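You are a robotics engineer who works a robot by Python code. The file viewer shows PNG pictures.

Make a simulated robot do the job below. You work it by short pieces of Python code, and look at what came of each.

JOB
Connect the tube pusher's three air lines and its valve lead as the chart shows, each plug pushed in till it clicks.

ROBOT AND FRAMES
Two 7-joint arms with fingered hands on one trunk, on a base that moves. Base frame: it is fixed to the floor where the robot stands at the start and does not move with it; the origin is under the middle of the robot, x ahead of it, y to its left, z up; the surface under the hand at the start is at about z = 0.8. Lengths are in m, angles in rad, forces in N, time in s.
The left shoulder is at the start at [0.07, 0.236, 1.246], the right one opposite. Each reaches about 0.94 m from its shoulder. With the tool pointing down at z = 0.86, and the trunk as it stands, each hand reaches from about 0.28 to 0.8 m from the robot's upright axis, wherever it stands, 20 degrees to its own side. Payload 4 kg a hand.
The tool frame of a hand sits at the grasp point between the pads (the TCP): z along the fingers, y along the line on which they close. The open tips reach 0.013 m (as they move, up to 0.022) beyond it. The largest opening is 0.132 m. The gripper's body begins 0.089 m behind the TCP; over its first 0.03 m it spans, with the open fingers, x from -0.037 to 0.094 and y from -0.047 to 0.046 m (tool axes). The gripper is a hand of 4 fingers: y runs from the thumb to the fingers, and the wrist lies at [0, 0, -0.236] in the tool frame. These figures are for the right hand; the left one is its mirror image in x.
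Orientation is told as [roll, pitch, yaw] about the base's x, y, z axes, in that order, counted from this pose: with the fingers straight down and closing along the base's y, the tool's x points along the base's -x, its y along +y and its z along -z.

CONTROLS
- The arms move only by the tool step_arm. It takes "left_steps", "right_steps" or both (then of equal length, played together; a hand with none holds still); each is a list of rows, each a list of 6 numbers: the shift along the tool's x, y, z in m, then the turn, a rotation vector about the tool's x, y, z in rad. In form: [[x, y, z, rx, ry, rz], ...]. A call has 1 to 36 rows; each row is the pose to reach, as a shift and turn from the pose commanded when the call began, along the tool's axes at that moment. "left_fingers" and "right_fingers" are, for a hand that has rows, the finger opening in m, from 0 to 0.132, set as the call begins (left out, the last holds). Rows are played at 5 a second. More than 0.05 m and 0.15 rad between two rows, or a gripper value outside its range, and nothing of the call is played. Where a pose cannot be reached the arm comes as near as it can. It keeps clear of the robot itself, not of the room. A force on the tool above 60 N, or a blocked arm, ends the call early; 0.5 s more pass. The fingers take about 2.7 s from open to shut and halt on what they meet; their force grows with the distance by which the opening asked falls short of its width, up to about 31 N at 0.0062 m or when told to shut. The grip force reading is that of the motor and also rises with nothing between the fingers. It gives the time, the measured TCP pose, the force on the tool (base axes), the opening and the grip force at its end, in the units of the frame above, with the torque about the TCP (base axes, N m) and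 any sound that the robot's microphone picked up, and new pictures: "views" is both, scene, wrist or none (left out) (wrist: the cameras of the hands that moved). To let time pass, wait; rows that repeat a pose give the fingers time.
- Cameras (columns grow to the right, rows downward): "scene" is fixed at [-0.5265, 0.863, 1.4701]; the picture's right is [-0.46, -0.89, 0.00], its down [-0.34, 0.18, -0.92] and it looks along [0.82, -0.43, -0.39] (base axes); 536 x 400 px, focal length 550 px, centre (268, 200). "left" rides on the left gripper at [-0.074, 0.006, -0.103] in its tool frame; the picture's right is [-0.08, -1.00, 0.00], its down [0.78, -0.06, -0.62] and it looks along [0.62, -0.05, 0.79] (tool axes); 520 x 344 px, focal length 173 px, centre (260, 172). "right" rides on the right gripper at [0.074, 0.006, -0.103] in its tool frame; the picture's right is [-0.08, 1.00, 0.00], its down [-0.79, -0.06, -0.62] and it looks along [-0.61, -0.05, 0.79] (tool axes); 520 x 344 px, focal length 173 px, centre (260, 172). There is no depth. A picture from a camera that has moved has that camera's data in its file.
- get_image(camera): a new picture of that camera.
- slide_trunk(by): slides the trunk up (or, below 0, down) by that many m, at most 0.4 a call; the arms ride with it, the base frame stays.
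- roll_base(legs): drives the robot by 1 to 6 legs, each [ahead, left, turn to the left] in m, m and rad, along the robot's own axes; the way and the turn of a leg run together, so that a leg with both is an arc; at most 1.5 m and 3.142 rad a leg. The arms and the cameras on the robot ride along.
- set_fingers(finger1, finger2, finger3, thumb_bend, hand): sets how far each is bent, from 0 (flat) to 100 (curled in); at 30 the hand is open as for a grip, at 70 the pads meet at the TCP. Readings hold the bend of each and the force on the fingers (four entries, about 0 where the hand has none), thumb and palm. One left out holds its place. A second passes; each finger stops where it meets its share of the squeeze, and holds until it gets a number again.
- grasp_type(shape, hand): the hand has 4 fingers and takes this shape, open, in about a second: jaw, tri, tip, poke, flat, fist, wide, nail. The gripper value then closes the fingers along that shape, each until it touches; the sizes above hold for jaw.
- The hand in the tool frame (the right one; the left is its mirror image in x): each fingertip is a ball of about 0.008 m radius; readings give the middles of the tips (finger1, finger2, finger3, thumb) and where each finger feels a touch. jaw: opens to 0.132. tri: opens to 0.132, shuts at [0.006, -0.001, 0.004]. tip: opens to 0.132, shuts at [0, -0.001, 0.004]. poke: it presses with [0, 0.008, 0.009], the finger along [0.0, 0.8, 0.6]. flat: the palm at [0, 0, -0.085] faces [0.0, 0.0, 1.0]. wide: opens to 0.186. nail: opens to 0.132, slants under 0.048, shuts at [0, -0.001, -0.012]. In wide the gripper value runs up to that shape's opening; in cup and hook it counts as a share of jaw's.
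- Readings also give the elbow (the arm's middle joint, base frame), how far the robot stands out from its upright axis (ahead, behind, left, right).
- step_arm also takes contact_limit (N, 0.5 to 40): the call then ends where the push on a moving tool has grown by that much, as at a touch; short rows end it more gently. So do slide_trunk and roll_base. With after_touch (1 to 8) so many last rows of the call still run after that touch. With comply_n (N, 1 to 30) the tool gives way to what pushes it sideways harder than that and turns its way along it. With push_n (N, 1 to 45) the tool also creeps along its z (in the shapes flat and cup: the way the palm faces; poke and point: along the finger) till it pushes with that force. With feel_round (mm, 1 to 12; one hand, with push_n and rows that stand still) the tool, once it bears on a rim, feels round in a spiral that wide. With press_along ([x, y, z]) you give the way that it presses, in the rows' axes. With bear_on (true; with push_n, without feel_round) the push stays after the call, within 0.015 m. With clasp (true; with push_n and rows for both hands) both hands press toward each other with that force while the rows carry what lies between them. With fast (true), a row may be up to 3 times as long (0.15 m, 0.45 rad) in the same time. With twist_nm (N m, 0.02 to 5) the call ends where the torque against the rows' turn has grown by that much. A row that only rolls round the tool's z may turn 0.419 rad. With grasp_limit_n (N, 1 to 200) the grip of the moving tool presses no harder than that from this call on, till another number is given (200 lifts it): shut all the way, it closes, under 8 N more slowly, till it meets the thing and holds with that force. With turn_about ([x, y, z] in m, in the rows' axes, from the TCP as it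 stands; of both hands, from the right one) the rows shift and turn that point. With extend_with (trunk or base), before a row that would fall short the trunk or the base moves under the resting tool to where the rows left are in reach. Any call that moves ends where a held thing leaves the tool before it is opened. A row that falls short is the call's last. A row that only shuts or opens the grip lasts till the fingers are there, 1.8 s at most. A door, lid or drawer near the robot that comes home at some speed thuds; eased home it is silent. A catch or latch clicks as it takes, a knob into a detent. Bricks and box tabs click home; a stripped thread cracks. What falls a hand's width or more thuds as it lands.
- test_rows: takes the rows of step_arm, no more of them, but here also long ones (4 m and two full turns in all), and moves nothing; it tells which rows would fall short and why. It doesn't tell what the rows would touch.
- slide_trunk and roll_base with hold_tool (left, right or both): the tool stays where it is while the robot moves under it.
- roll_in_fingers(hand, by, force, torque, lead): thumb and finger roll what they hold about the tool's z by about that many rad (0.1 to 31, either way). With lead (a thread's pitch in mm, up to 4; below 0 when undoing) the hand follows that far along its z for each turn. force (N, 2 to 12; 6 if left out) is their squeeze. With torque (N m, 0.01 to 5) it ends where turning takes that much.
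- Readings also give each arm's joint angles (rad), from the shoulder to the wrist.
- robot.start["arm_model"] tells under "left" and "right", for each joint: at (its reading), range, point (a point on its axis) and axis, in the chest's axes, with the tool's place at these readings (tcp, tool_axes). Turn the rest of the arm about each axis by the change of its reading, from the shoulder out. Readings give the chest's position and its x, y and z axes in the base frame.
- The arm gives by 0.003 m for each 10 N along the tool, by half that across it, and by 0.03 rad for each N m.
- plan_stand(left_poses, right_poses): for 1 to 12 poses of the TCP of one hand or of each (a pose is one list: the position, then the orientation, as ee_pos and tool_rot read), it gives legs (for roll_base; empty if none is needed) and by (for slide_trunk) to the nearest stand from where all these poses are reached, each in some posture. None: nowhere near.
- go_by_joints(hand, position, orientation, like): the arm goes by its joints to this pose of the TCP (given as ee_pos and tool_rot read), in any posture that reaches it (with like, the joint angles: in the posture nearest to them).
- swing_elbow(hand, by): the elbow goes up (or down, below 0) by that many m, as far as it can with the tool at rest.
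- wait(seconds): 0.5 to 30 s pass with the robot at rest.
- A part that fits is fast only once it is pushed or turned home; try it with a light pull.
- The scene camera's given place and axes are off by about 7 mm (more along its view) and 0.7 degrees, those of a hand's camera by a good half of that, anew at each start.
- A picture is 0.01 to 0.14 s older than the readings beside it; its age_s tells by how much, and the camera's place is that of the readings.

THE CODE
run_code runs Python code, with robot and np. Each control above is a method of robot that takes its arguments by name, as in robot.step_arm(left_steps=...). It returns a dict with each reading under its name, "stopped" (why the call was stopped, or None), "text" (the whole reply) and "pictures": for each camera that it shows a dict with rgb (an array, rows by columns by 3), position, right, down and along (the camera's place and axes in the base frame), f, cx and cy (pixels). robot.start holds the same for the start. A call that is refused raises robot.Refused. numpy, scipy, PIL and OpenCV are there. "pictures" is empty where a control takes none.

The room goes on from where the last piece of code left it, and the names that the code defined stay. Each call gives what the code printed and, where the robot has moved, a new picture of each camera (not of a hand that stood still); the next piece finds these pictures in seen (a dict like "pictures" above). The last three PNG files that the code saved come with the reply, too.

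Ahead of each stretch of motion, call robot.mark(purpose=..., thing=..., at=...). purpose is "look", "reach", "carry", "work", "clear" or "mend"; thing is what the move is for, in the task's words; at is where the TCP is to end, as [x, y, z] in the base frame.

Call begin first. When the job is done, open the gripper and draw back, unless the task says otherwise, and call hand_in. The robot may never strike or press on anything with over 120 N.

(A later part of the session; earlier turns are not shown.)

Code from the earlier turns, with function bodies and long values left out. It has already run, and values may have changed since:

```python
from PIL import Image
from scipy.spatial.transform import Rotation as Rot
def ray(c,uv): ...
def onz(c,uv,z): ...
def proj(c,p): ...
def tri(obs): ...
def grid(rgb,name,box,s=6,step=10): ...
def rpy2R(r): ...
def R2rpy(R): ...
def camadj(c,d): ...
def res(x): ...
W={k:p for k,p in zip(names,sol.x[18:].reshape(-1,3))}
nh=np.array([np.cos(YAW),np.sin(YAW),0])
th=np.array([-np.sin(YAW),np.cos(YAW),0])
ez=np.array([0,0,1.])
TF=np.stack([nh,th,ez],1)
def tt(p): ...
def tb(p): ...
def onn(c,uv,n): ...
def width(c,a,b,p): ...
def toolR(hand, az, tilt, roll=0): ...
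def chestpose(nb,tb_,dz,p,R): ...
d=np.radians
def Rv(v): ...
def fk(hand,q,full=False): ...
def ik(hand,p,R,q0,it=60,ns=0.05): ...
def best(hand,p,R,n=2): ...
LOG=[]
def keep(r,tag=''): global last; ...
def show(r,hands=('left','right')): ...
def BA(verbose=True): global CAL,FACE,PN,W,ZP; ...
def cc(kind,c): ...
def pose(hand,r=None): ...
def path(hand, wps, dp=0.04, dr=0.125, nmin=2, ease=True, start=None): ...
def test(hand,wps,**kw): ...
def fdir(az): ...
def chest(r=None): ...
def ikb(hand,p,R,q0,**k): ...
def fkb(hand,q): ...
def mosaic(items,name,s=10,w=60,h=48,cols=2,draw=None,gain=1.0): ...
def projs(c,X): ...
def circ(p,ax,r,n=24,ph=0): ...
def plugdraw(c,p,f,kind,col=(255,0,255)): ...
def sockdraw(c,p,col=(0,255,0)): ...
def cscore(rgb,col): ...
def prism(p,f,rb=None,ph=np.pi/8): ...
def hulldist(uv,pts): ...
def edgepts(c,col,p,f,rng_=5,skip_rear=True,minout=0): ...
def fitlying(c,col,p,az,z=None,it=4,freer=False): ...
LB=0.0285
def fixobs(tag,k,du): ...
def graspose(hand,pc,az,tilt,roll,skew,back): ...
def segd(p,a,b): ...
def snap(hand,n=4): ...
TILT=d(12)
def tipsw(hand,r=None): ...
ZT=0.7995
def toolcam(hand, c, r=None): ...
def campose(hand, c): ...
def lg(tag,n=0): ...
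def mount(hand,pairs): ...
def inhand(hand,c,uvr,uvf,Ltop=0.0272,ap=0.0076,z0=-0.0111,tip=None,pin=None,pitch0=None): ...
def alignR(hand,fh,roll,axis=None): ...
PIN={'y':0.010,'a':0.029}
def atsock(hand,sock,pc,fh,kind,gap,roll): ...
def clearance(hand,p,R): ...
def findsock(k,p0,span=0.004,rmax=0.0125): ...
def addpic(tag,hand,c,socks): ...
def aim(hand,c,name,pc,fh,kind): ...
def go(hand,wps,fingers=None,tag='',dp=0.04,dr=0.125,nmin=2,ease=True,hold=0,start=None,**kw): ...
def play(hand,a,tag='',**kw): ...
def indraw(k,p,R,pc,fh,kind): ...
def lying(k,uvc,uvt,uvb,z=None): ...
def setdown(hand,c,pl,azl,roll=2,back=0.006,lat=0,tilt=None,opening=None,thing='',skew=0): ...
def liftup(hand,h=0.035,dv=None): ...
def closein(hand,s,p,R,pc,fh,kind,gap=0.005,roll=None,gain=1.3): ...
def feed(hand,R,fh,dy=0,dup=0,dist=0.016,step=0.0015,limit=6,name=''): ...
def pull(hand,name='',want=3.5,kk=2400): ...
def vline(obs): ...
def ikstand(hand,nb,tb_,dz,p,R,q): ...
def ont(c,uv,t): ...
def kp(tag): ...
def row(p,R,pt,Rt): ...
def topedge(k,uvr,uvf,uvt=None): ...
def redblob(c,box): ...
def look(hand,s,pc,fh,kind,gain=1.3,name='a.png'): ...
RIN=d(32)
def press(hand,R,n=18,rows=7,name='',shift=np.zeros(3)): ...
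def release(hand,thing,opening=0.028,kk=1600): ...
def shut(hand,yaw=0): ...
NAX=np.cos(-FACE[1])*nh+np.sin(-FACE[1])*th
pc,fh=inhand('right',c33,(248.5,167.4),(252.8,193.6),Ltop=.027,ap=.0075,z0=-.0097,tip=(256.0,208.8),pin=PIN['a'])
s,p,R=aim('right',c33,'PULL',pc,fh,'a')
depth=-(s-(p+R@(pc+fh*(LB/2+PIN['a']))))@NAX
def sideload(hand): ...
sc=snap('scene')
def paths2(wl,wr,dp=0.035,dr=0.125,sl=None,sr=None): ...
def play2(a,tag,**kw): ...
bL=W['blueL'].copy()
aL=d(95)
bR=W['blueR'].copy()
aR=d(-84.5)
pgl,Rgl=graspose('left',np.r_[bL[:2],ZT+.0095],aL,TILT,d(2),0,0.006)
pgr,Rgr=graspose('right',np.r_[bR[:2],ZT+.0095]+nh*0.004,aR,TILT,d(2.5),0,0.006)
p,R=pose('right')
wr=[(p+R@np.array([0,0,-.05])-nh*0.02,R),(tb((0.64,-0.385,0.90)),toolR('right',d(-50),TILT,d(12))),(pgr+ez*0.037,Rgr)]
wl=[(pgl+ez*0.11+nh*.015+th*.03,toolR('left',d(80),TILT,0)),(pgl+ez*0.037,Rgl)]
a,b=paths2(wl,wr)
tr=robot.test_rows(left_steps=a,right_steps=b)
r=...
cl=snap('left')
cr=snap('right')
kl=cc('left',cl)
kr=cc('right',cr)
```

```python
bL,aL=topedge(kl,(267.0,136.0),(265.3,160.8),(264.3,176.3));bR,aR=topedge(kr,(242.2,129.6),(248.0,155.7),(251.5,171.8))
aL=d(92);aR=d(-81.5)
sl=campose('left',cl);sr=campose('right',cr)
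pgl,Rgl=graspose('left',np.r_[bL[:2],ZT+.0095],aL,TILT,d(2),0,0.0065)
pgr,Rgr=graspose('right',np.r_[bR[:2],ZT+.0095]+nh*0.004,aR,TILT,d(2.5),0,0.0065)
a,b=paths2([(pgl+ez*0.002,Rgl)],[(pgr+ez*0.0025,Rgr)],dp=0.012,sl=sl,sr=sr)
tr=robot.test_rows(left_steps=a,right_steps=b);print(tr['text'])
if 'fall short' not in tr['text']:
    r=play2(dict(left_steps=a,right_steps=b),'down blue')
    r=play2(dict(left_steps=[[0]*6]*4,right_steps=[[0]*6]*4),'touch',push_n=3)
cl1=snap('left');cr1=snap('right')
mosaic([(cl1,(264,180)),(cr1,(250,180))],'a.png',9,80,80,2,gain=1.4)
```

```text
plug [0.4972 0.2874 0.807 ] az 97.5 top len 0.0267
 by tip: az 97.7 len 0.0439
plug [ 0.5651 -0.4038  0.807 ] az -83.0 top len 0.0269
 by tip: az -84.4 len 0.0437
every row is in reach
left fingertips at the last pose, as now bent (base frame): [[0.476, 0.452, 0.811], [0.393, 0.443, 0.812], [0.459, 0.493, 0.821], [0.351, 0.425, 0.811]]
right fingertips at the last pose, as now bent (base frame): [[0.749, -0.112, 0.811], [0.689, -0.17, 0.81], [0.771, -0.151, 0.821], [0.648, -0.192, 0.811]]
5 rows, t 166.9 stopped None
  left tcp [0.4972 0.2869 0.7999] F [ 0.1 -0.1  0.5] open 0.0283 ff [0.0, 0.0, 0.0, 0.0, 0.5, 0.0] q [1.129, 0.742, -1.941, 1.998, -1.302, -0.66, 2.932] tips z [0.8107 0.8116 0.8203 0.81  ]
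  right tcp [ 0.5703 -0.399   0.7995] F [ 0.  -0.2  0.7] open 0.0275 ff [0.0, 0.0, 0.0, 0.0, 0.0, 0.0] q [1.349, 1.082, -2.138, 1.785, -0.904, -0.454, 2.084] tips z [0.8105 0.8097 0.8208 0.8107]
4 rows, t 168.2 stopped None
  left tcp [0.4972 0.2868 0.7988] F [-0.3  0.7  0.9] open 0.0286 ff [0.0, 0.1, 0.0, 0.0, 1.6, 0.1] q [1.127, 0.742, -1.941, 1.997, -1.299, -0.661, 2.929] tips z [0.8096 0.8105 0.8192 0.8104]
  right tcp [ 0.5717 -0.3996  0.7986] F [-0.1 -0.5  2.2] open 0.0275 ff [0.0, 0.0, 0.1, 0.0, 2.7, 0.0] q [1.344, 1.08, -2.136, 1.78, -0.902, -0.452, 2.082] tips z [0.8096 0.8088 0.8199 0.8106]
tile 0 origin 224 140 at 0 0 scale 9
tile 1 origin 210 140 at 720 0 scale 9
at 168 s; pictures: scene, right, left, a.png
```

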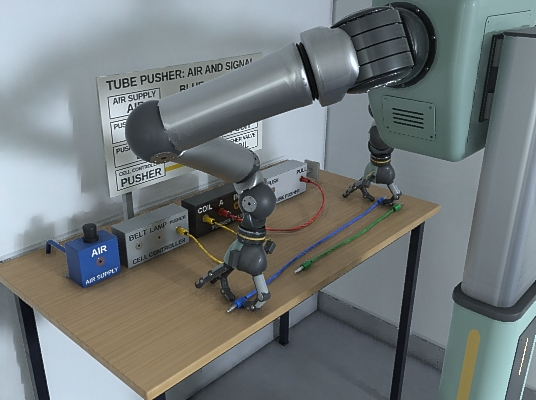

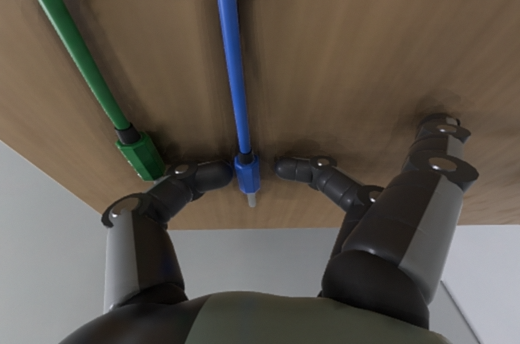

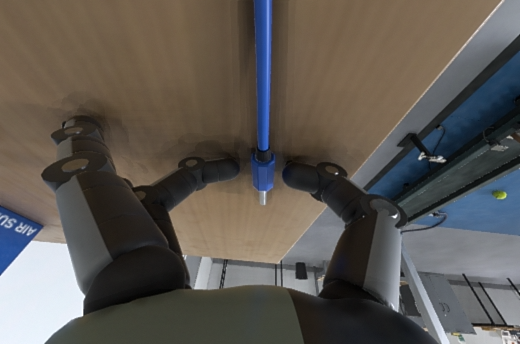

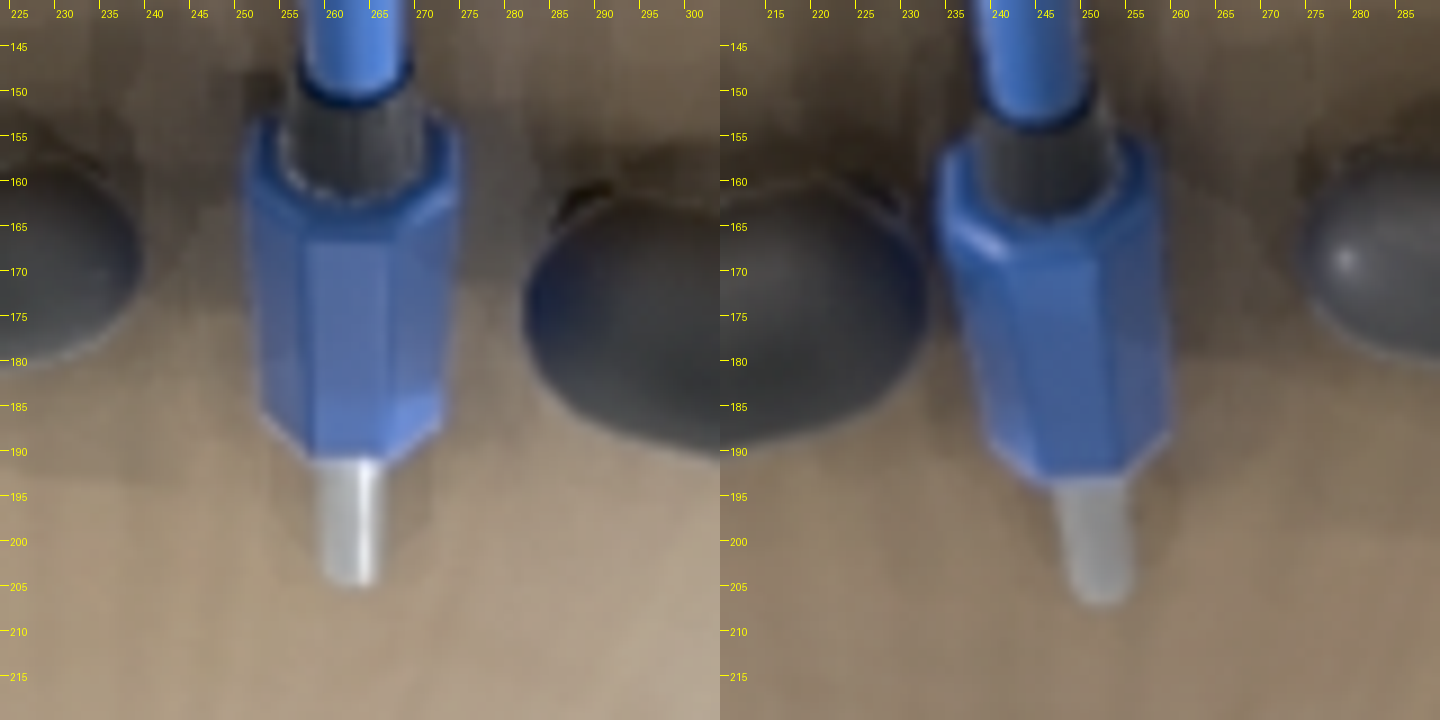

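```python
r=play2(dict(left_steps=[[0]*6]*5,right_steps=[[0]*6]*5,left_fingers=0.0,right_fingers=0.0),'shut',push_n=3,grasp_limit_n=8)
cl2=snap('left');cr2=snap('right')
ok=all(min(np.array(r[h+'_finger forces'])[[1,4]])>2 for h in ('left','right'))
if ok:
    robot.mark(purpose='carry',thing='blue air line, plugs to AIR and valve IN',at=[float(x) for x in W['IN']-nh*0.075])
    (pl,Rl),(pr_,Rr_)=pose('left'),pose('right')
    a,b=paths2([(pl+ez*0.04+nh*.004-th*0.003,Rot.from_rotvec(ez*d(-4)).as_matrix()@Rl)],[(pr_+ez*0.04+th*0.012+nh*.003,Rr_)],dp=0.010)
    r=play2(dict(left_steps=a+a[-1:],right_steps=b+b[-1:],left_fingers=0.0,right_fingers=0.0),'lift',grasp_limit_n=200)
    for h in ('left','right'):
        r=keep(robot.set_fingers(hand=h,finger1=0,finger3=0),'spread');print(h,r[h+'_finger forces'],r[h+'_fingertips'])
cl3=snap('left');cr3=snap('right')
mosaic([(cl2,(264,180)),(cr2,(250,180)),(cl3,(264,180)),(cr3,(250,180))],'a.png',9,80,76,2,gain=1.4)
```

```text
5 rows, t 171.3 stopped None
  left tcp [0.498  0.2864 0.7993] F [ 1.  -0.1  3. ] open 0.0097 ff [2.7, 6.8, 0.5, 0.0, 6.6, 0.0] q [1.126, 0.745, -1.941, 2.002, -1.295, -0.674, 2.929] tips z [0.8069 0.8104 0.8081 0.8113]
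  right tcp [ 0.5726 -0.4002  0.7996] F [0.5 0.6 5.1] open 0.0093 ff [4.1, 6.5, 1.0, 0.0, 6.5, 0.0] q [1.344, 1.091, -2.136, 1.789, -0.887, -0.463, 2.073] tips z [0.8064 0.8112 0.8079 0.8112]
8 rows, t 173.4 stopped None
  left tcp [0.5018 0.2841 0.8359] F [-0.5  0.5 -0.8] open 0.0075 ff [0.0, 15.1, 0.1, 0.0, 15.2, 0.0] q [1.293, 0.728, -2.04, 2.11, -1.316, -0.59, 2.978] tips z [0.8346 0.8457 0.8418 0.8481]
  right tcp [ 0.5734 -0.3871  0.8376] F [-0.9 -0.3  0.4] open 0.0068 ff [0.1, 14.4, 0.0, 0.1, 14.3, 0.0] q [1.417, 1.112, -2.094, 1.881, -1.035, -0.454, 2.157] tips z [0.8338 0.8478 0.8436 0.85  ]
left [0.0, 15.1, 0.0, 0.0, 15.1, 0.0] [[-0.0228, 0.101, -0.0099], [-0.0006, 0.0111, -0.0098], [0.0226, 0.0942, -0.0048], [0.0007, -0.0168, -0.0129]]
right [0.0, 14.3, 0.0, 0.0, 14.2, 0.0] [[0.0234, 0.1044, -0.0121], [0.0009, 0.0114, -0.0102], [-0.0227, 0.088, 0.0001], [0.0002, -0.0162, -0.0133]]
tile 0 origin 224 142 at 0 0 scale 9
tile 1 origin 210 142 at 720 0 scale 9
tile 2 origin 224 142 at 0 684 scale 9
tile 3 origin 210 142 at 720 684 scale 9
at 175 s; pictures: scene, right, left, a.png
```

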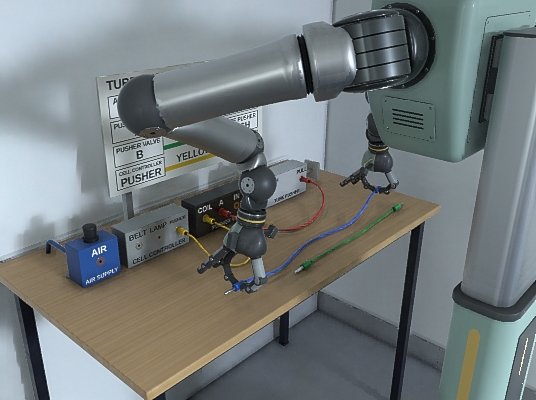

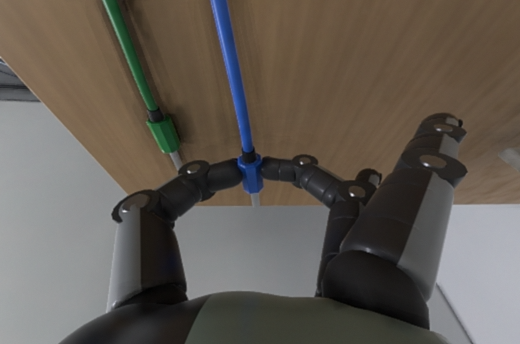

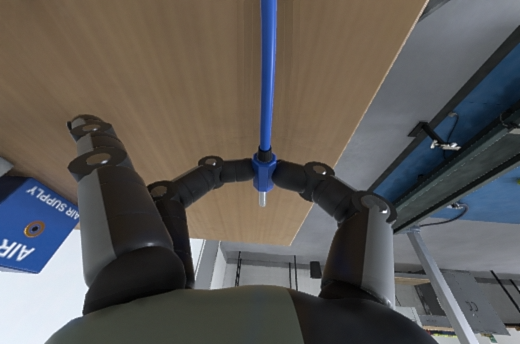

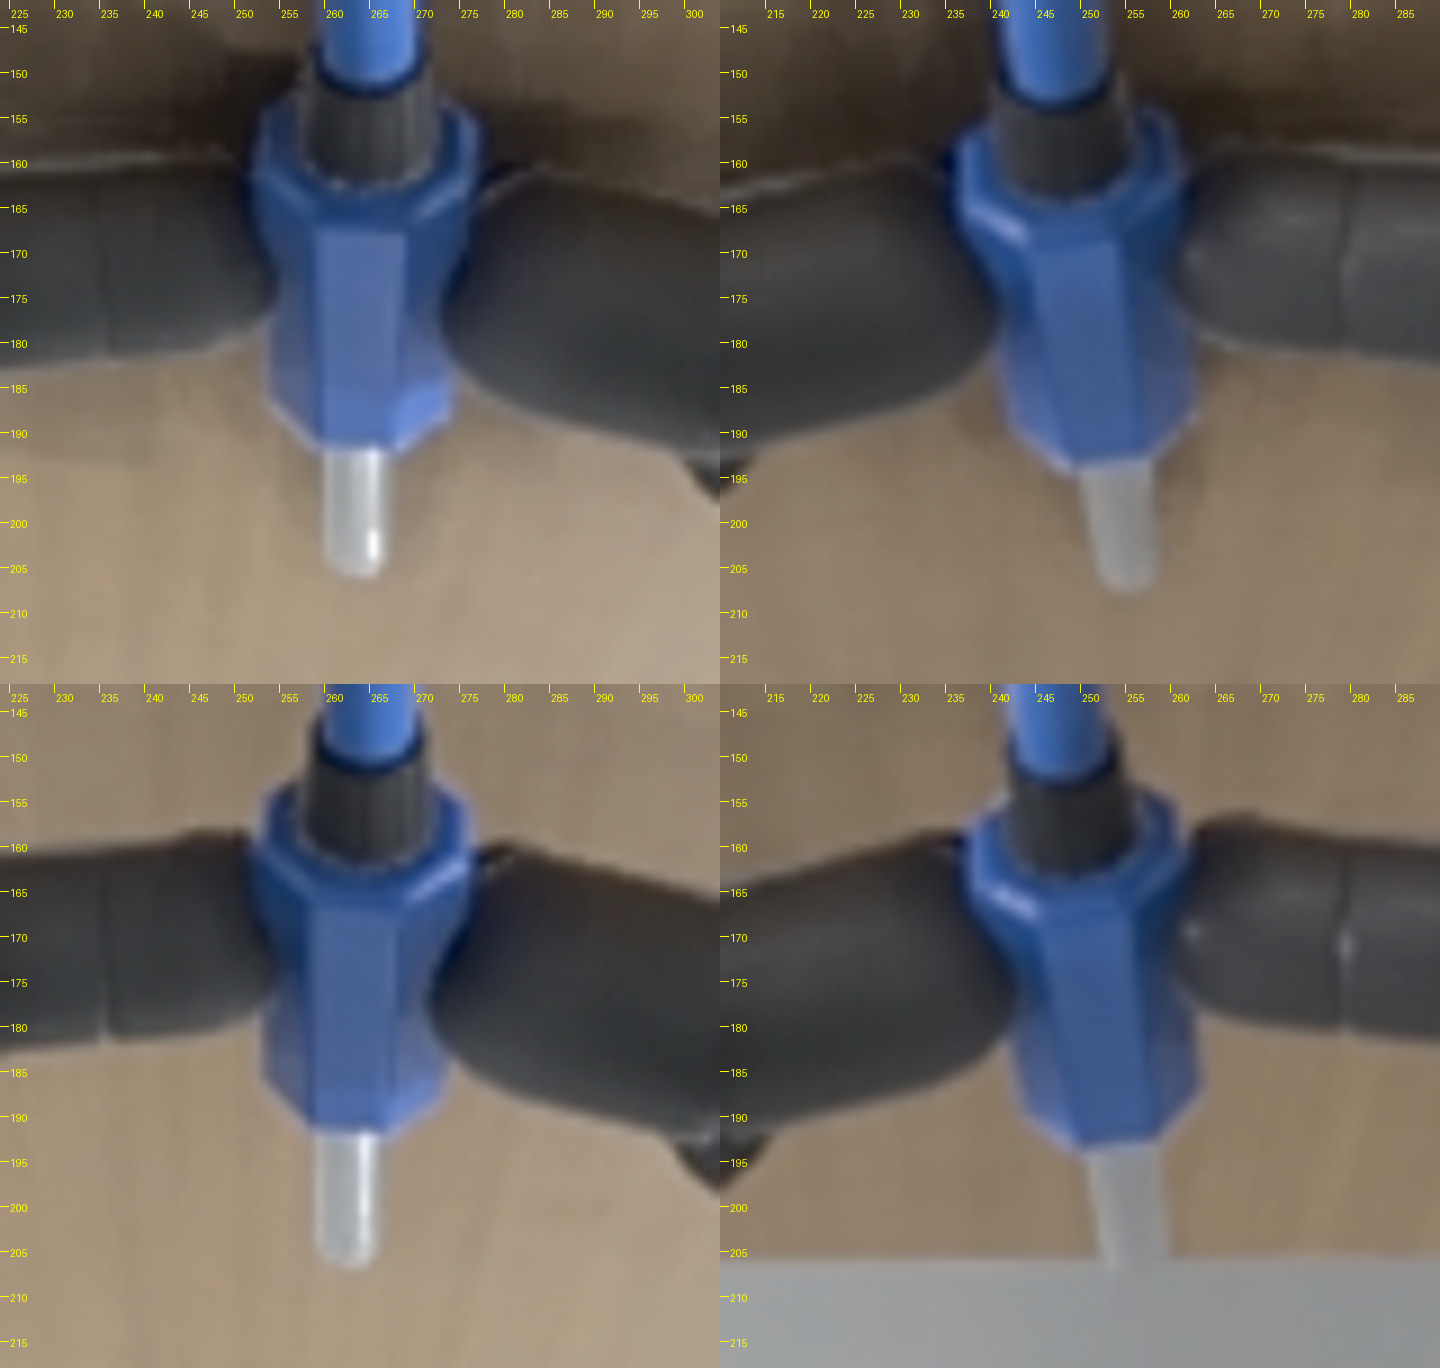

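```python
print(last['text'])
cl3=snap('left');cr3=snap('right')
pcL,fhL=inhand('left',cl3,np.array([263.7,167.0]),np.array([262.9,191.8]),Ltop=.027,ap=.0075,z0=-.0100,tip=np.array([262.3,205.3]),pin=PIN['a'])
pcR,fhR=inhand('right',cr3,np.array([249.7,167.6]),np.array([253.5,193.2]),Ltop=.027,ap=.0075,z0=-.0097,tip=np.array([256.3,206.8]),pin=PIN['a'])
psl,Rsl=atsock('left',W['AIR'],pcL,fhL,'a',0.028,RIN);psr,Rsr=atsock('right',W['IN'],pcR,fhR,'a',0.028,RIN)
print(tt(psl),tt(psr));clearance('left',psl,Rsl);clearance('right',psr,Rsr)
S_=snap('scene');Image.fromarray(S_['rgb']).resize((1072,800),Image.BICUBIC).save('s.png')
mosaic([(cl3,(260,190),indraw(cc('left',cl3),*campose('left',cl3),pcL,fhL,'a')),(cr3,(255,190),indraw(cc('right',cr3),*campose('right',cr3),pcR,fhR,'a'))],'a.png',9,70,80,2,gain=1.3)
Image.fromarray(np.vstack([cl3['rgb'],cr3['rgb']])).resize((1040,1376),Image.BICUBIC).save('b.png')
```

```text
time: 175.2
left_ee_pos: [0.3761, 0.437, 0.8357]
left_tool_rot: [0.036, 0.211, -1.245]
left_wrist_force: [-0.6, 0.5, 0.5]
left_mean force: [0.0, 0.0, 0.1]
left_moment: [0.01, -0.02, 0.01]
left_opening: 0.1039
left_finger_force: 14.9
left_shape: fingers
left_bend: [2.0, 73.0, 7.0, 90.0]
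left_finger forces: [0.0, 15.1, 0.0, 0.1, 15.1, 0.1]
left_fingertips: [[-0.0232, 0.101, -0.0115], [-0.0006, 0.0111, -0.0098], [0.0225, 0.0977, -0.0071], [0.0007, -0.0168, -0.0129]]
left_touch: [-, [-0.0009, 0.006, -0.0112], -, [0.0001, -0.0083, -0.0119]]
left_joint angles: [1.292, 0.728, -2.04, 2.108, -1.316, -0.59, 2.978]
left_elbow: [0.312, 0.6174, 1.266]
right_ee_pos: [0.6704, -0.1705, 0.8373]
right_tool_rot: [0.037, -0.207, -1.086]
right_wrist_force: [0.7, -0.3, 0.9]
right_mean force: [-0.09, -0.34, -0.21]
right_moment: [0.0, 0.0, 0.01]
right_opening: 0.1072
right_finger_force: 14.2
right_shape: fingers
right_bend: [0.0, 73.0, 16.0, 56.0]
right_finger forces: [0.0, 14.3, 0.0, 0.0, 14.2, 0.0]
right_fingertips: [[0.0234, 0.1044, -0.0121], [0.0009, 0.0114, -0.0102], [-0.0227, 0.088, 0.0001], [0.0002, -0.0162, -0.0133]]
right_touch: [-, [0.0, 0.0062, -0.01], -, [0.0003, -0.0093, -0.0121]]
right_joint angles: [1.417, 1.112, -2.094, 1.881, -1.035, -0.452, 2.157]
right_elbow: [0.5499, -0.3385, 1.3113]
trunk travel left (down, up): [-0.834, 0.106]
robot x, y, heading: [0.1448, 0.0864, 0.34]
stands out: [0.522, 0.288, 0.523, 0.615]
chest position: [0.1491, 0.086, 1.3543]
chest axes: [[0.9428, 0.3334, -0.003], [-0.3334, 0.9428, 0.0006], [0.003, 0.0004, 1.0]]
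in hand: centre [ 0.0013 -0.0011 -0.0095] skew -3.9 tilt 11.3 res [-0.  -0.7  0.   1.5  0.4 -0.  -0.9]
in hand: centre [-0.005  -0.0026 -0.0087] skew -1.3 tilt 9.7 res [ 0.2 -0.3 -0.4  0.7  0.2  0.3 -0.5]
[0.725  0.4228 0.842 ] [0.7186 0.0013 0.8426]
   frontfinger [0.7375 0.3422 0.9109]
   rearfinger [0.6925 0.3404 0.9017]
   palmcorner [0.7475 0.5107 0.8991]
   thumbknuckle [0.7215 0.4931 0.8452]
   frontfinger [0.7372 0.0808 0.9115]
   rearfinger [0.6919 0.0842 0.9044]
   palmcorner [ 0.7407 -0.0878  0.8979]
   thumbknuckle [ 0.7128 -0.0689  0.8455]
tile 0 origin 225 150 at 0 0 scale 9
tile 1 origin 220 150 at 630 0 scale 9
at 175 s; pictures: s.png, a.png, b.png
```

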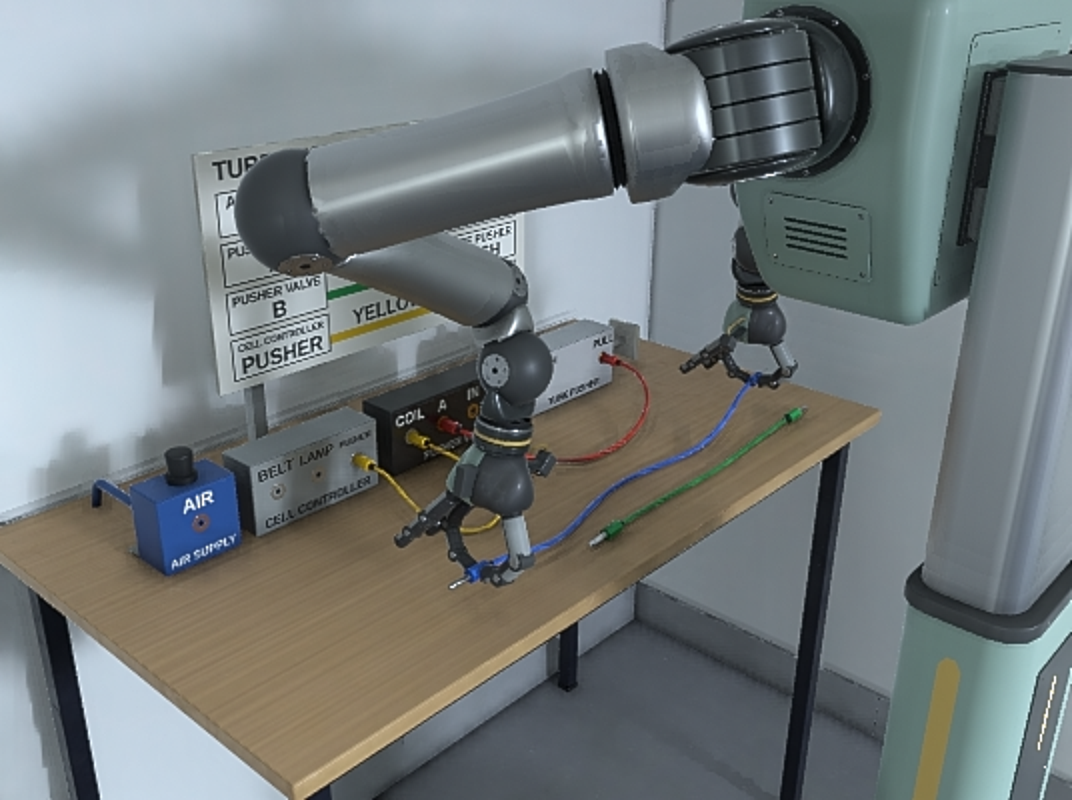

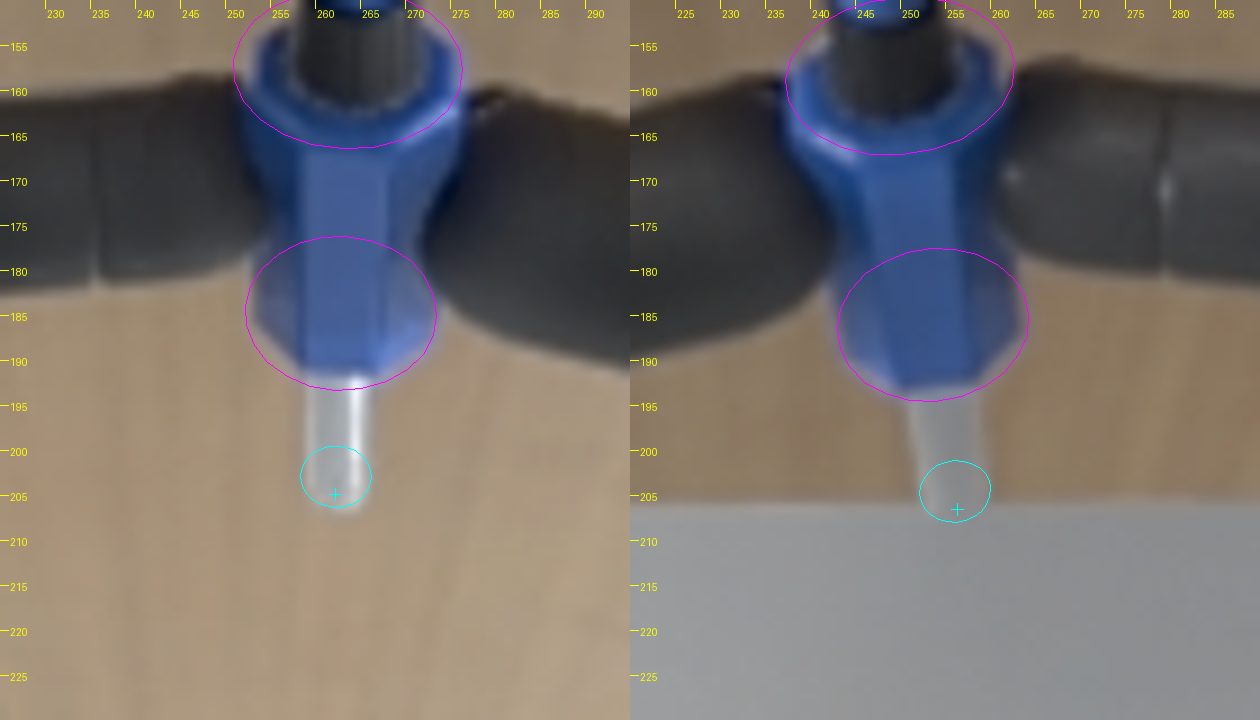

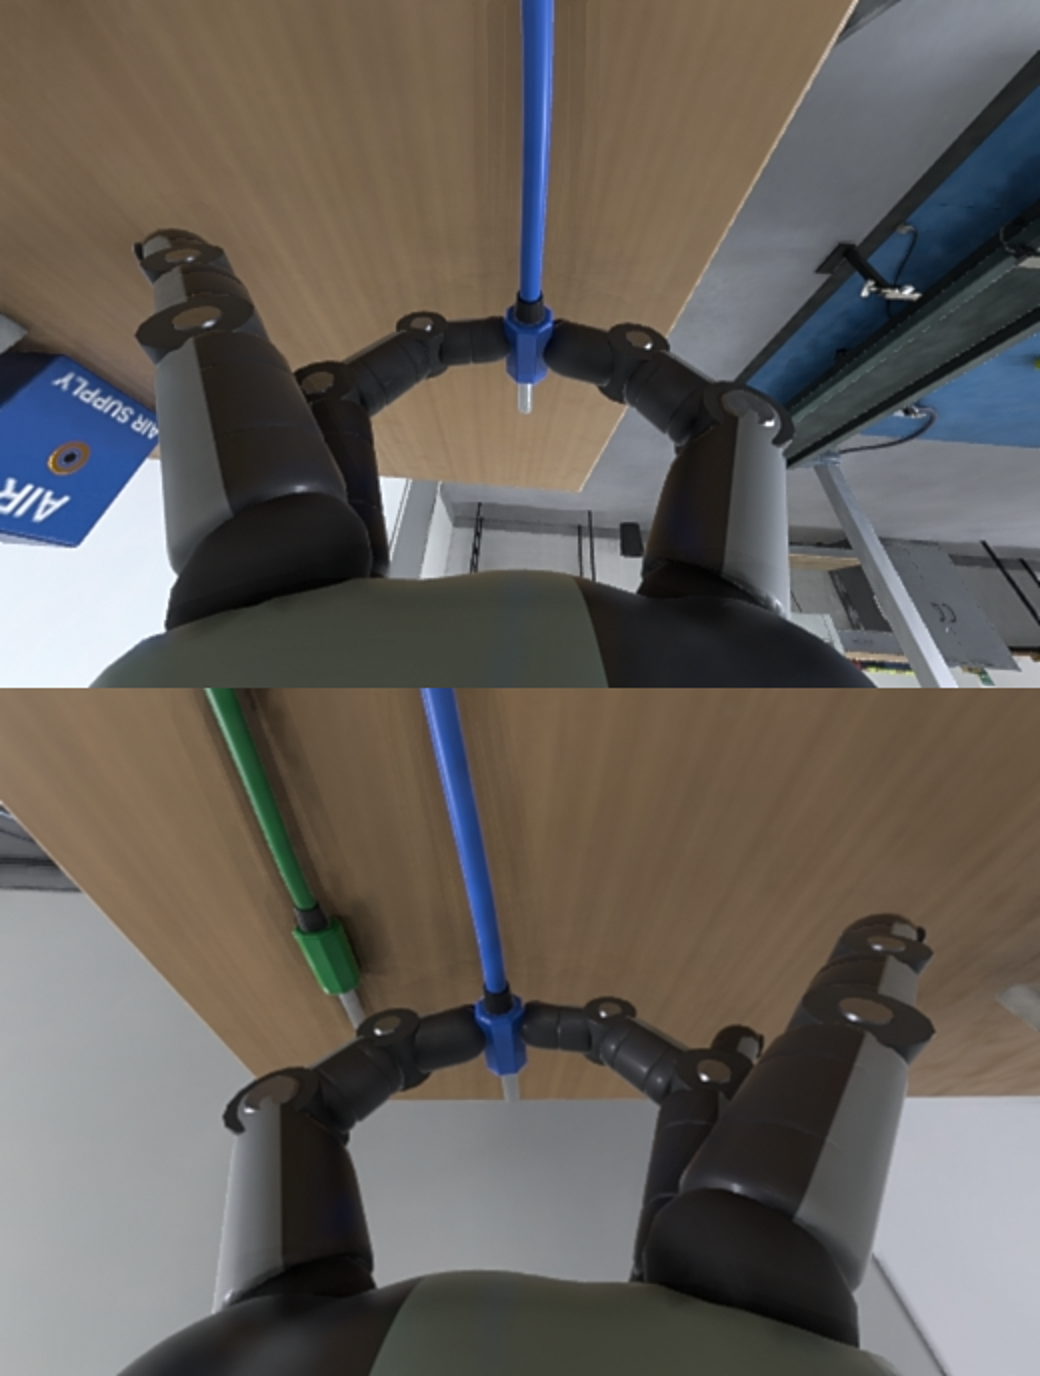

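```python
for i,(tag,rr) in enumerate(LOG):
    if tag=='spread':
        for j in range(i,min(i+3,len(LOG))):
            t_,r_=LOG[j];print(j,t_,r_['time'],r_['left_bend'],r_['right_bend'])
        print()
pl,Rl=pose('left');pr_,Rr_=pose('right')
def headR(hand,fh,az,roll):
    return alignR(hand,fh,roll,fdir(az))
wl=[(tb([0.55,0.345,0.875]),headR('left',fhL,d(55),d(10))),(tb([0.655,0.415,0.872]),headR('left',fhL,d(12),d(28))),(psl,Rsl)]
wr=[(tb([0.585,-0.23,0.895]),headR('right',fhR,d(-52),d(10))),(tb([0.645,-0.02,0.89]),headR('right',fhR,d(-12),d(28))),(psr,Rsr)]
a_,b_=paths2(wl,wr,dp=0.028)
print(len(a_))
print(robot.test_rows(left_steps=a_,right_steps=b_)['text'])
for x,y in zip(a_,b_):
    A=pl+Rl@np.array(x[:3]);B=pr_+Rr_@np.array(y[:3]);print(tt(A),tt(B),round(np.linalg.norm(A-B),3))
```

```text
17 spread 33.1 [0.0, 74.0, 0.0, 55.0] [30.0, 30.0, 30.0, 30.0]
18 to COIL 37.9 [0.0, 74.0, 0.0, 55.0] [30.0, 30.0, 30.0, 30.0]
19 near COIL 39.4 [0.0, 74.0, 0.0, 55.0] [30.0, 30.0, 30.0, 30.0]

29 spread 56.0 [14.0, 73.0, 0.0, 56.0] [30.0, 30.0, 30.0, 30.0]
30 to PUSHER 58.3 [13.0, 73.0, 0.0, 56.0] [30.0, 30.0, 30.0, 30.0]
31 close in 59.5 [13.0, 73.0, 0.0, 56.0] [30.0, 30.0, 30.0, 30.0]

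52 spread 105.4 [2.0, 66.0, 1.0, 51.0] [1.0, 74.0, 1.0, 55.0]
53 turn high 109.4 [2.0, 66.0, 1.0, 51.0] [1.0, 74.0, 1.0, 55.0]
54 wait 112.7 [2.0, 66.0, 1.0, 51.0] [1.0, 74.0, 1.0, 55.0]

73 spread 146.9 [2.0, 66.0, 1.0, 51.0] [7.0, 74.0, 2.0, 55.0]
74 to PULL 150.3 [2.0, 66.0, 1.0, 51.0] [5.0, 74.0, 2.0, 55.0]
75 close in 151.9 [2.0, 66.0, 1.0, 51.0] [5.0, 74.0, 2.0, 55.0]

85 spread 174.3 [2.0, 73.0, 9.0, 90.0] [27.0, 73.0, 19.0, 56.0]
86 spread 175.2 [2.0, 73.0, 7.0, 90.0] [0.0, 73.0, 16.0, 56.0]

86 spread 175.2 [2.0, 73.0, 7.0, 90.0] [0.0, 73.0, 16.0, 56.0]

19
every row is in reach
left fingertips at the last pose, as now bent (base frame): [[0.537, 0.555, 0.9], [0.538, 0.637, 0.857], [0.579, 0.573, 0.904], [0.532, 0.661, 0.846]]
right fingertips at the last pose, as now bent (base frame): [[0.623, 0.314, 0.904], [0.673, 0.248, 0.856], [0.672, 0.32, 0.891], [0.681, 0.224, 0.845]]
[0.5044 0.2874 0.8378] [ 0.5739 -0.3783  0.8406] 0.669
[0.51   0.2945 0.8424] [ 0.5753 -0.3593  0.8475] 0.657
[0.5175 0.304  0.8486] [ 0.5772 -0.334   0.8568] 0.641
[0.525  0.3135 0.8547] [ 0.5791 -0.3087  0.8661] 0.625
[0.5326 0.323  0.8608] [ 0.581  -0.2834  0.8753] 0.608
[0.541  0.3325 0.866 ] [ 0.584  -0.2576  0.8829] 0.592
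[0.5507 0.3418 0.8698] [ 0.5883 -0.2315  0.8881] 0.575
[0.5616 0.3511 0.8723] [ 0.5937 -0.2052  0.8914] 0.558
[0.5736 0.3602 0.8736] [ 0.6    -0.1789  0.893 ] 0.54
[0.5864 0.3693 0.8739] [ 0.607  -0.1529  0.8932] 0.523
[0.5998 0.3782 0.8736] [ 0.6145 -0.1269  0.8925] 0.506
[0.6132 0.3872 0.8732] [ 0.6219 -0.1009  0.8919] 0.488
[0.627  0.396  0.8726] [ 0.6299 -0.0751  0.8909] 0.471
[0.642  0.4045 0.871 ] [ 0.6399 -0.0501  0.8883] 0.455
[0.6594 0.4123 0.8678] [ 0.6531 -0.0273  0.8831] 0.44
[0.6805 0.4178 0.8611] [ 0.6722 -0.0121  0.8724] 0.43
[0.7017 0.4202 0.852 ] [ 0.6943 -0.0057  0.8582] 0.426
[0.7176 0.422  0.8451] [ 0.7109 -0.0009  0.8475] 0.423
[0.725  0.4228 0.842 ] [0.7186 0.0013 0.8426] 0.422
at 175 s; pictures: scene
```

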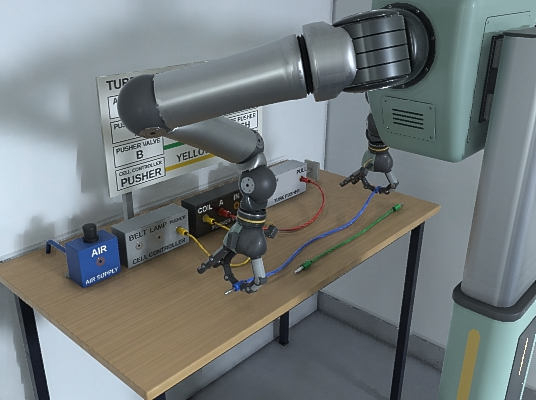

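```python
robot.mark(purpose='carry',thing='blue air line plugs (to AIR and IN)',at=[float(x) for x in psr])
for h in ('right','left'):
    r=keep(robot.set_fingers(hand=h,finger3=0),'spread');print(h,r[h+'_bend'],r[h+'_finger forces'],r[h+'_fingertips'])
a_,b_=paths2(wl,wr,dp=0.028)
r=play2(dict(left_steps=a_+[a_[-1]],right_steps=b_+[b_[-1]]),'to AIR and IN')
print(r['left_bend'],r['right_bend'])
cl4=snap('left');cr4=snap('right')
mosaic([(cl4,(260,195),indraw(cc('left',cl4),*campose('left',cl4),pcL,fhL,'a')),(cr4,(255,195),indraw(cc('right',cr4),*campose('right',cr4),pcR,fhR,'a'))],'a.png',9,70,90,2,gain=1.3)
```

```text
right [0.0, 73.0, 6.0, 56.0] [0.0, 14.3, 0.0, 0.1, 14.2, 0.0] [[0.0234, 0.1044, -0.0121], [0.0009, 0.0114, -0.0102], [-0.0234, 0.0971, -0.0073], [0.0002, -0.0162, -0.0133]]
left [2.0, 73.0, 3.0, 90.0] [0.0, 15.1, 0.0, 0.0, 15.1, 0.0] [[-0.0232, 0.101, -0.0115], [-0.0006, 0.0111, -0.0098], [0.0223, 0.1001, -0.0104], [0.0007, -0.0168, -0.0129]]
20 rows, t 181.8 stopped None
  left tcp [0.7262 0.4214 0.8423] F [ 0.1 -0.4 -0.7] open 0.104 ff [0.0, 14.7, 0.0, 0.1, 14.9, 0.0] q [1.351, 1.035, -2.117, 1.234, -0.424, 0.569, 0.405] tips z [0.8994 0.8561 0.9073 0.8445]
  right tcp [0.7179 0.001  0.8407] F [-0.4  0.4 -0.7] open 0.1071 ff [0.0, 14.3, 0.0, 0.0, 14.3, 0.0] q [1.312, 0.541, -2.011, 1.539, -0.433, -0.031, 0.948] tips z [0.9018 0.8551 0.9069 0.8433]
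[2.0, 73.0, 2.0, 90.0] [0.0, 73.0, 2.0, 56.0]
tile 0 origin 225 150 at 0 0 scale 9
tile 1 origin 220 150 at 630 0 scale 9
at 182 s; pictures: scene, right, left, a.png
```

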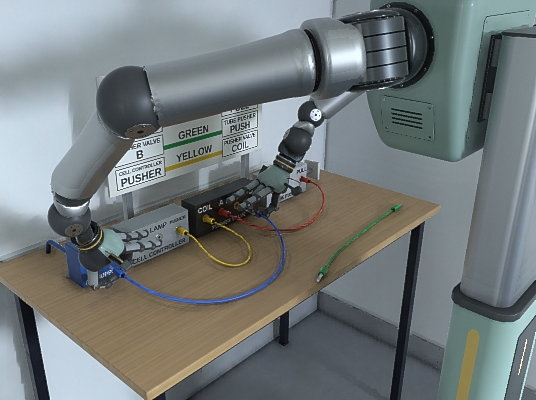

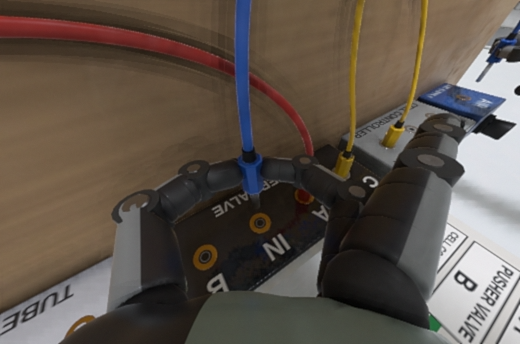

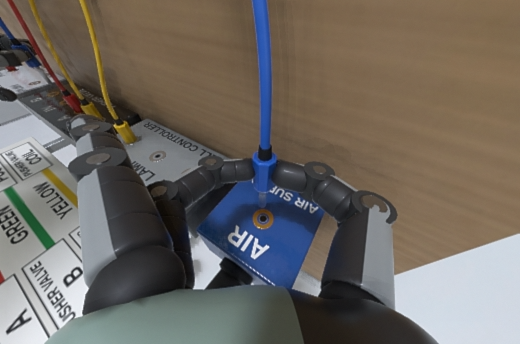

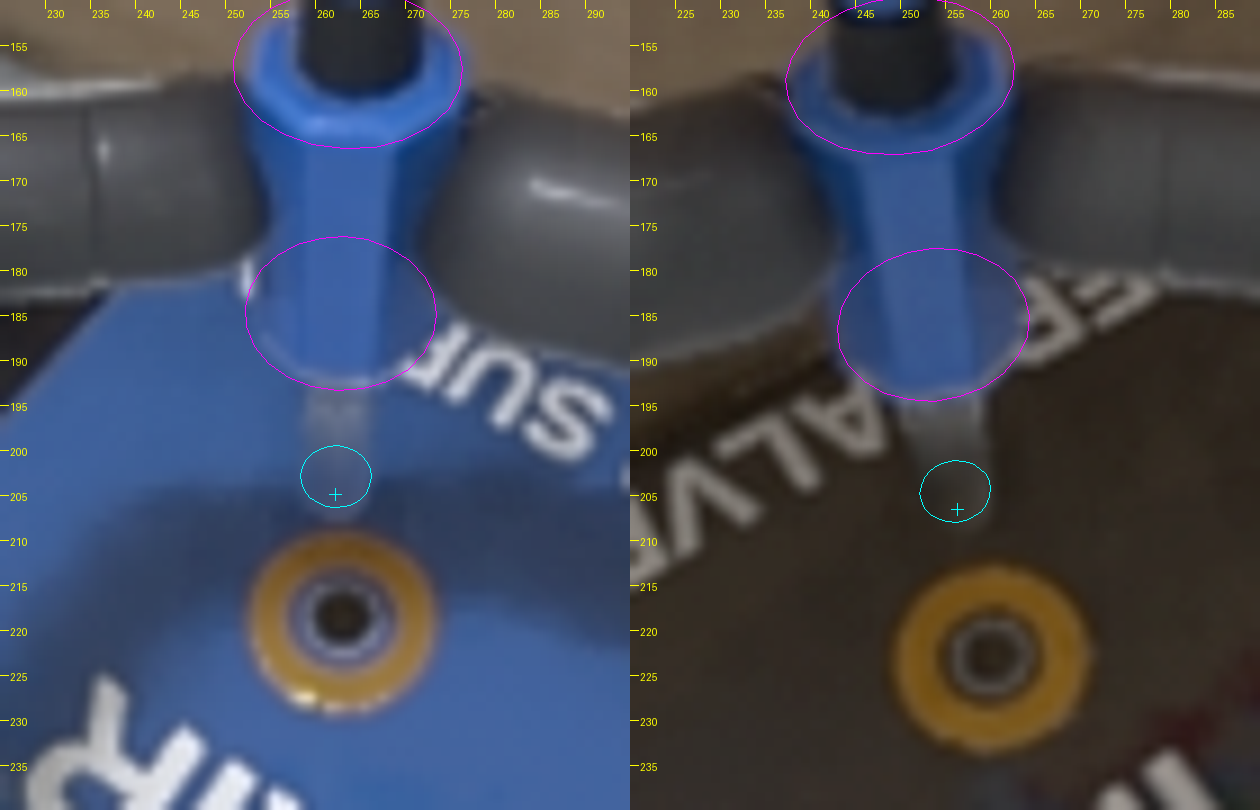

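```python
cl4=snap('left',8);cr4=snap('right',8)
mosaic([(cl4,(262,188)),(cr4,(254,188))],'a.png',15,42,56,2,gain=1.8)
```

```text
tile 0 origin 241 160 at 0 0 scale 15
tile 1 origin 233 160 at 630 0 scale 15
at 182 s; pictures: a.png
```

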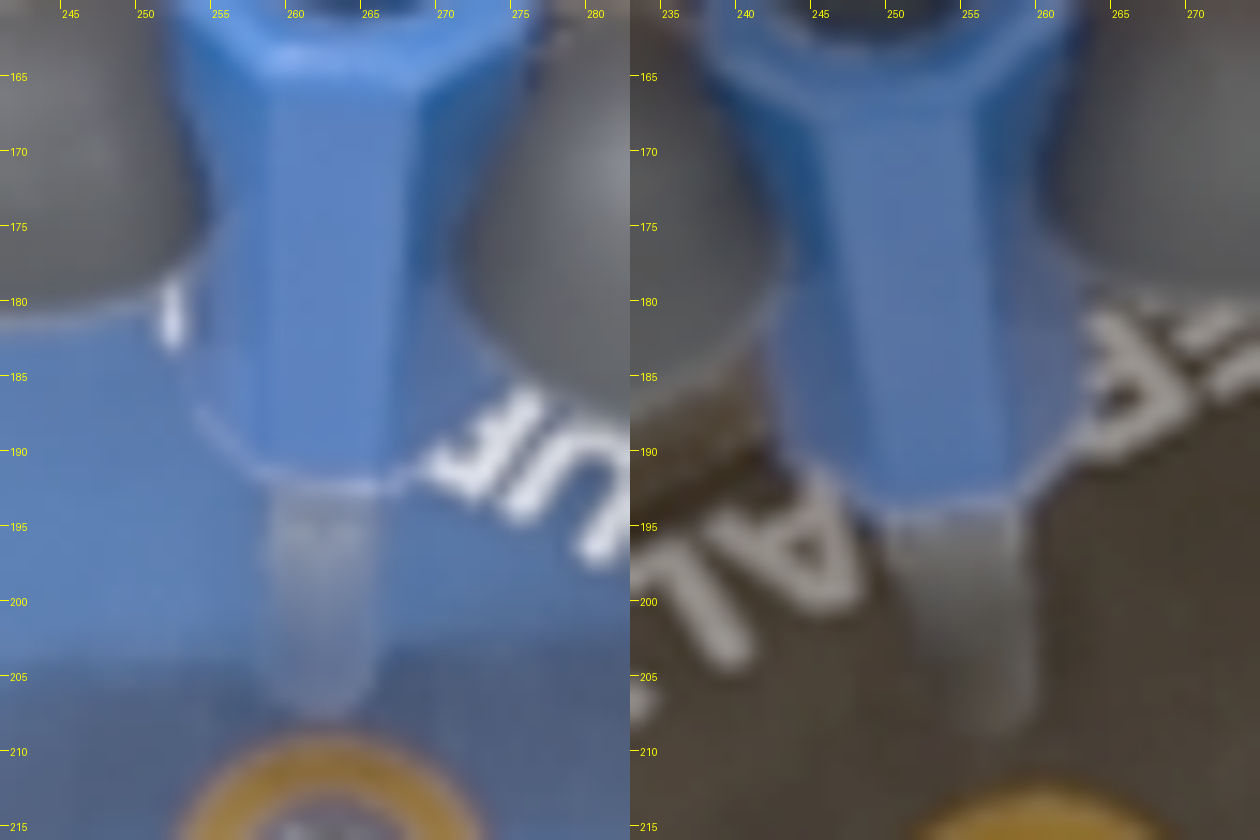

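```python
pcL,fhL=inhand('left',cl4,np.array([263.9,166.3]),np.array([262.7,192.0]),Ltop=.027,ap=.0075,z0=-.0100,tip=np.array([262.5,206.0]),pin=PIN['a'])
pcR,fhR=inhand('right',cr4,np.array([250.5,167.7]),np.array([253.8,193.3]),Ltop=.027,ap=.0075,z0=-.0097,tip=np.array([256.4,207.3]),pin=PIN['a'])
sL,pL,RL=aim('left',cl4,'AIR',pcL,fhL,'a');sR,pR_,RR=aim('right',cr4,'IN',pcR,fhR,'a')
print(tt(sL),tt(W['AIR']),tt(sR),tt(W['IN']))
mosaic([(cl4,(260,195),sockdraw(cc('left',cl4),sL)+indraw(cc('left',cl4),pL,RL,pcL,fhL,'a')),(cr4,(255,195),sockdraw(cc('right',cr4),sR)+indraw(cc('right',cr4),pR_,RR,pcR,fhR,'a'))],'a.png',9,70,90,2,gain=1.3)
for h,s_,pc_,fh_ in (('left',sL,pcL,fhL),('right',sR,pcR,fhR)):
    pt,Rt=atsock(h,s_,pc_,fh_,'a',-0.03,RIN);print(h,tt(pt));clearance(h,pt,Rt)
    print(robot.test_rows(**{h+'_steps':[row(*pose(h),pt,Rt)]})['text'])
for t_,r_ in LOG[60:83]:print(t_,r_['time'],r_['stopped'],np.round(TF.T@np.array(r_['right_wrist_force']),1),tt(r_['right_ee_pos']),[l for l in r_['text'].split('\n') if 'heard' in l])
```

```text
in hand: centre [ 0.001  -0.0012 -0.0096] skew -3.8 tilt 10.2 res [-0.3 -0.5  0.8  1.1  0.3 -0.6 -0.7]
in hand: centre [-0.0052 -0.0022 -0.0086] skew -1.7 tilt 9.3 res [ 0.1 -0.5 -0.2  1.1  0.3  0.1 -0.7]
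socket - tip (along, left, up) mm [27.   0.6 -1.5] axis error deg [0.6 1.3] q 0.56
socket - tip (along, left, up) mm [28.8  0.8  1.8] axis error deg [-0.6  0.1] q 0.17
[0.7968 0.4277 0.8495] [0.7968 0.4284 0.8495] [ 0.7943 -0.0066  0.8509] [ 0.7943 -0.0062  0.8493]
tile 0 origin 225 150 at 0 0 scale 9
tile 1 origin 220 150 at 630 0 scale 9
left [0.7831 0.4218 0.8419]
   frontfinger [0.7961 0.3411 0.9106]
   rearfinger [0.7509 0.3397 0.9021]
   palmcorner [0.8073 0.5094 0.8986]
   thumbknuckle [0.7802 0.4921 0.8452]
every row is in reach
left fingertips at the last pose, as now bent (base frame): [[0.59, 0.574, 0.9], [0.592, 0.656, 0.857], [0.632, 0.591, 0.907], [0.585, 0.68, 0.846]]
right [0.7763 0.0002 0.8441]
   frontfinger [0.7942 0.0799 0.9128]
   rearfinger [0.7488 0.0829 0.9058]
   palmcorner [ 0.7993 -0.0887  0.8995]
   thumbknuckle [ 0.7712 -0.07    0.8471]
every row is in reach
right fingertips at the last pose, as now bent (base frame): [[0.677, 0.332, 0.908], [0.728, 0.267, 0.86], [0.722, 0.343, 0.911], [0.737, 0.244, 0.848]]
to A 122.8 None [-0.2 -1.2 -0.1] [0.7194 0.0561 0.8403] []
close in 124.3 None [-0.8 -0.  -0.5] [0.7441 0.0594 0.8433] []
feed A 127.5 stopped in row 13 (right hand): the force on the tool changed by as much as was asked; the commanded pose now lies on the row's line, as far along as the tool got [-0.8 -1.7  0.3] [0.7596 0.0617 0.8422] []
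press A 129.1 None [-16.3  -3.9   1.1] [0.7696 0.0612 0.842 ] []
press A 130.7 None [-19.   -1.8   3.3] [0.7796 0.061  0.8427] ['heard: snap']
pull A 131.8 None [-5.5 -0.3 -0.7] [0.7786 0.0606 0.8429] []
pull A 132.9 None [ 3.   1.5 -3.3] [0.78   0.0608 0.8439] []
release 134.6 None [-0.1 -0.4 -1.2] [0.7798 0.0571 0.844 ] []
pre red2 139.1 None [-0.9  0.1 -0.3] [ 0.6175 -0.3655  0.8319] []
down slant 141.4 None [-0.2  0.4  0.5] [ 0.6254 -0.3638  0.8007] []
touch 142.7 None [-0.6  0.1  1.5] [ 0.6255 -0.3642  0.7987] []
shut 144.2 None [1.3 0.6 3.4] [ 0.6276 -0.3639  0.7985] []
lift 145.9 None [-0.3 -0.6 -0.3] [ 0.6244 -0.3637  0.8318] []
spread 146.9 None [ 0.8  0.  -0.7] [ 0.6246 -0.3635  0.8316] []
to PULL 150.3 None [-1.   0.5  0. ] [ 0.7184 -0.2872  0.8452] []
close in 151.9 None [-0.2  0.5 -0.1] [ 0.7426 -0.2883  0.8424] []
feed PULL 156.2 stopped in row 19 (right hand): the force on the tool changed by as much as was asked; the commanded pose now lies on the row's line, as far along as the tool got [-1.2 -0.1  0.3] [ 0.7674 -0.2867  0.8427] []
press PULL 158.7 None [-18.1   1.3   0.4] [ 0.7819 -0.2878  0.8414] ['heard: snap']
pull PULL 159.8 None [ 3.1 -1.7 -2.4] [ 0.7813 -0.2869  0.8421] []
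release 160.9 None [-0.8  0.1 -0.5] [ 0.7811 -0.2855  0.8422] []
pre blue 164.7 None [ 0.2 -0.3 -0.1] [ 0.5722 -0.4021  0.8349] []
down blue 166.9 None [ 0.  -0.2  0.7] [ 0.5703 -0.399   0.7995] []
touch 168.2 None [-0.1 -0.5  2.2] [ 0.5717 -0.3996  0.7986] []
at 182 s; pictures: scene, a.png
```

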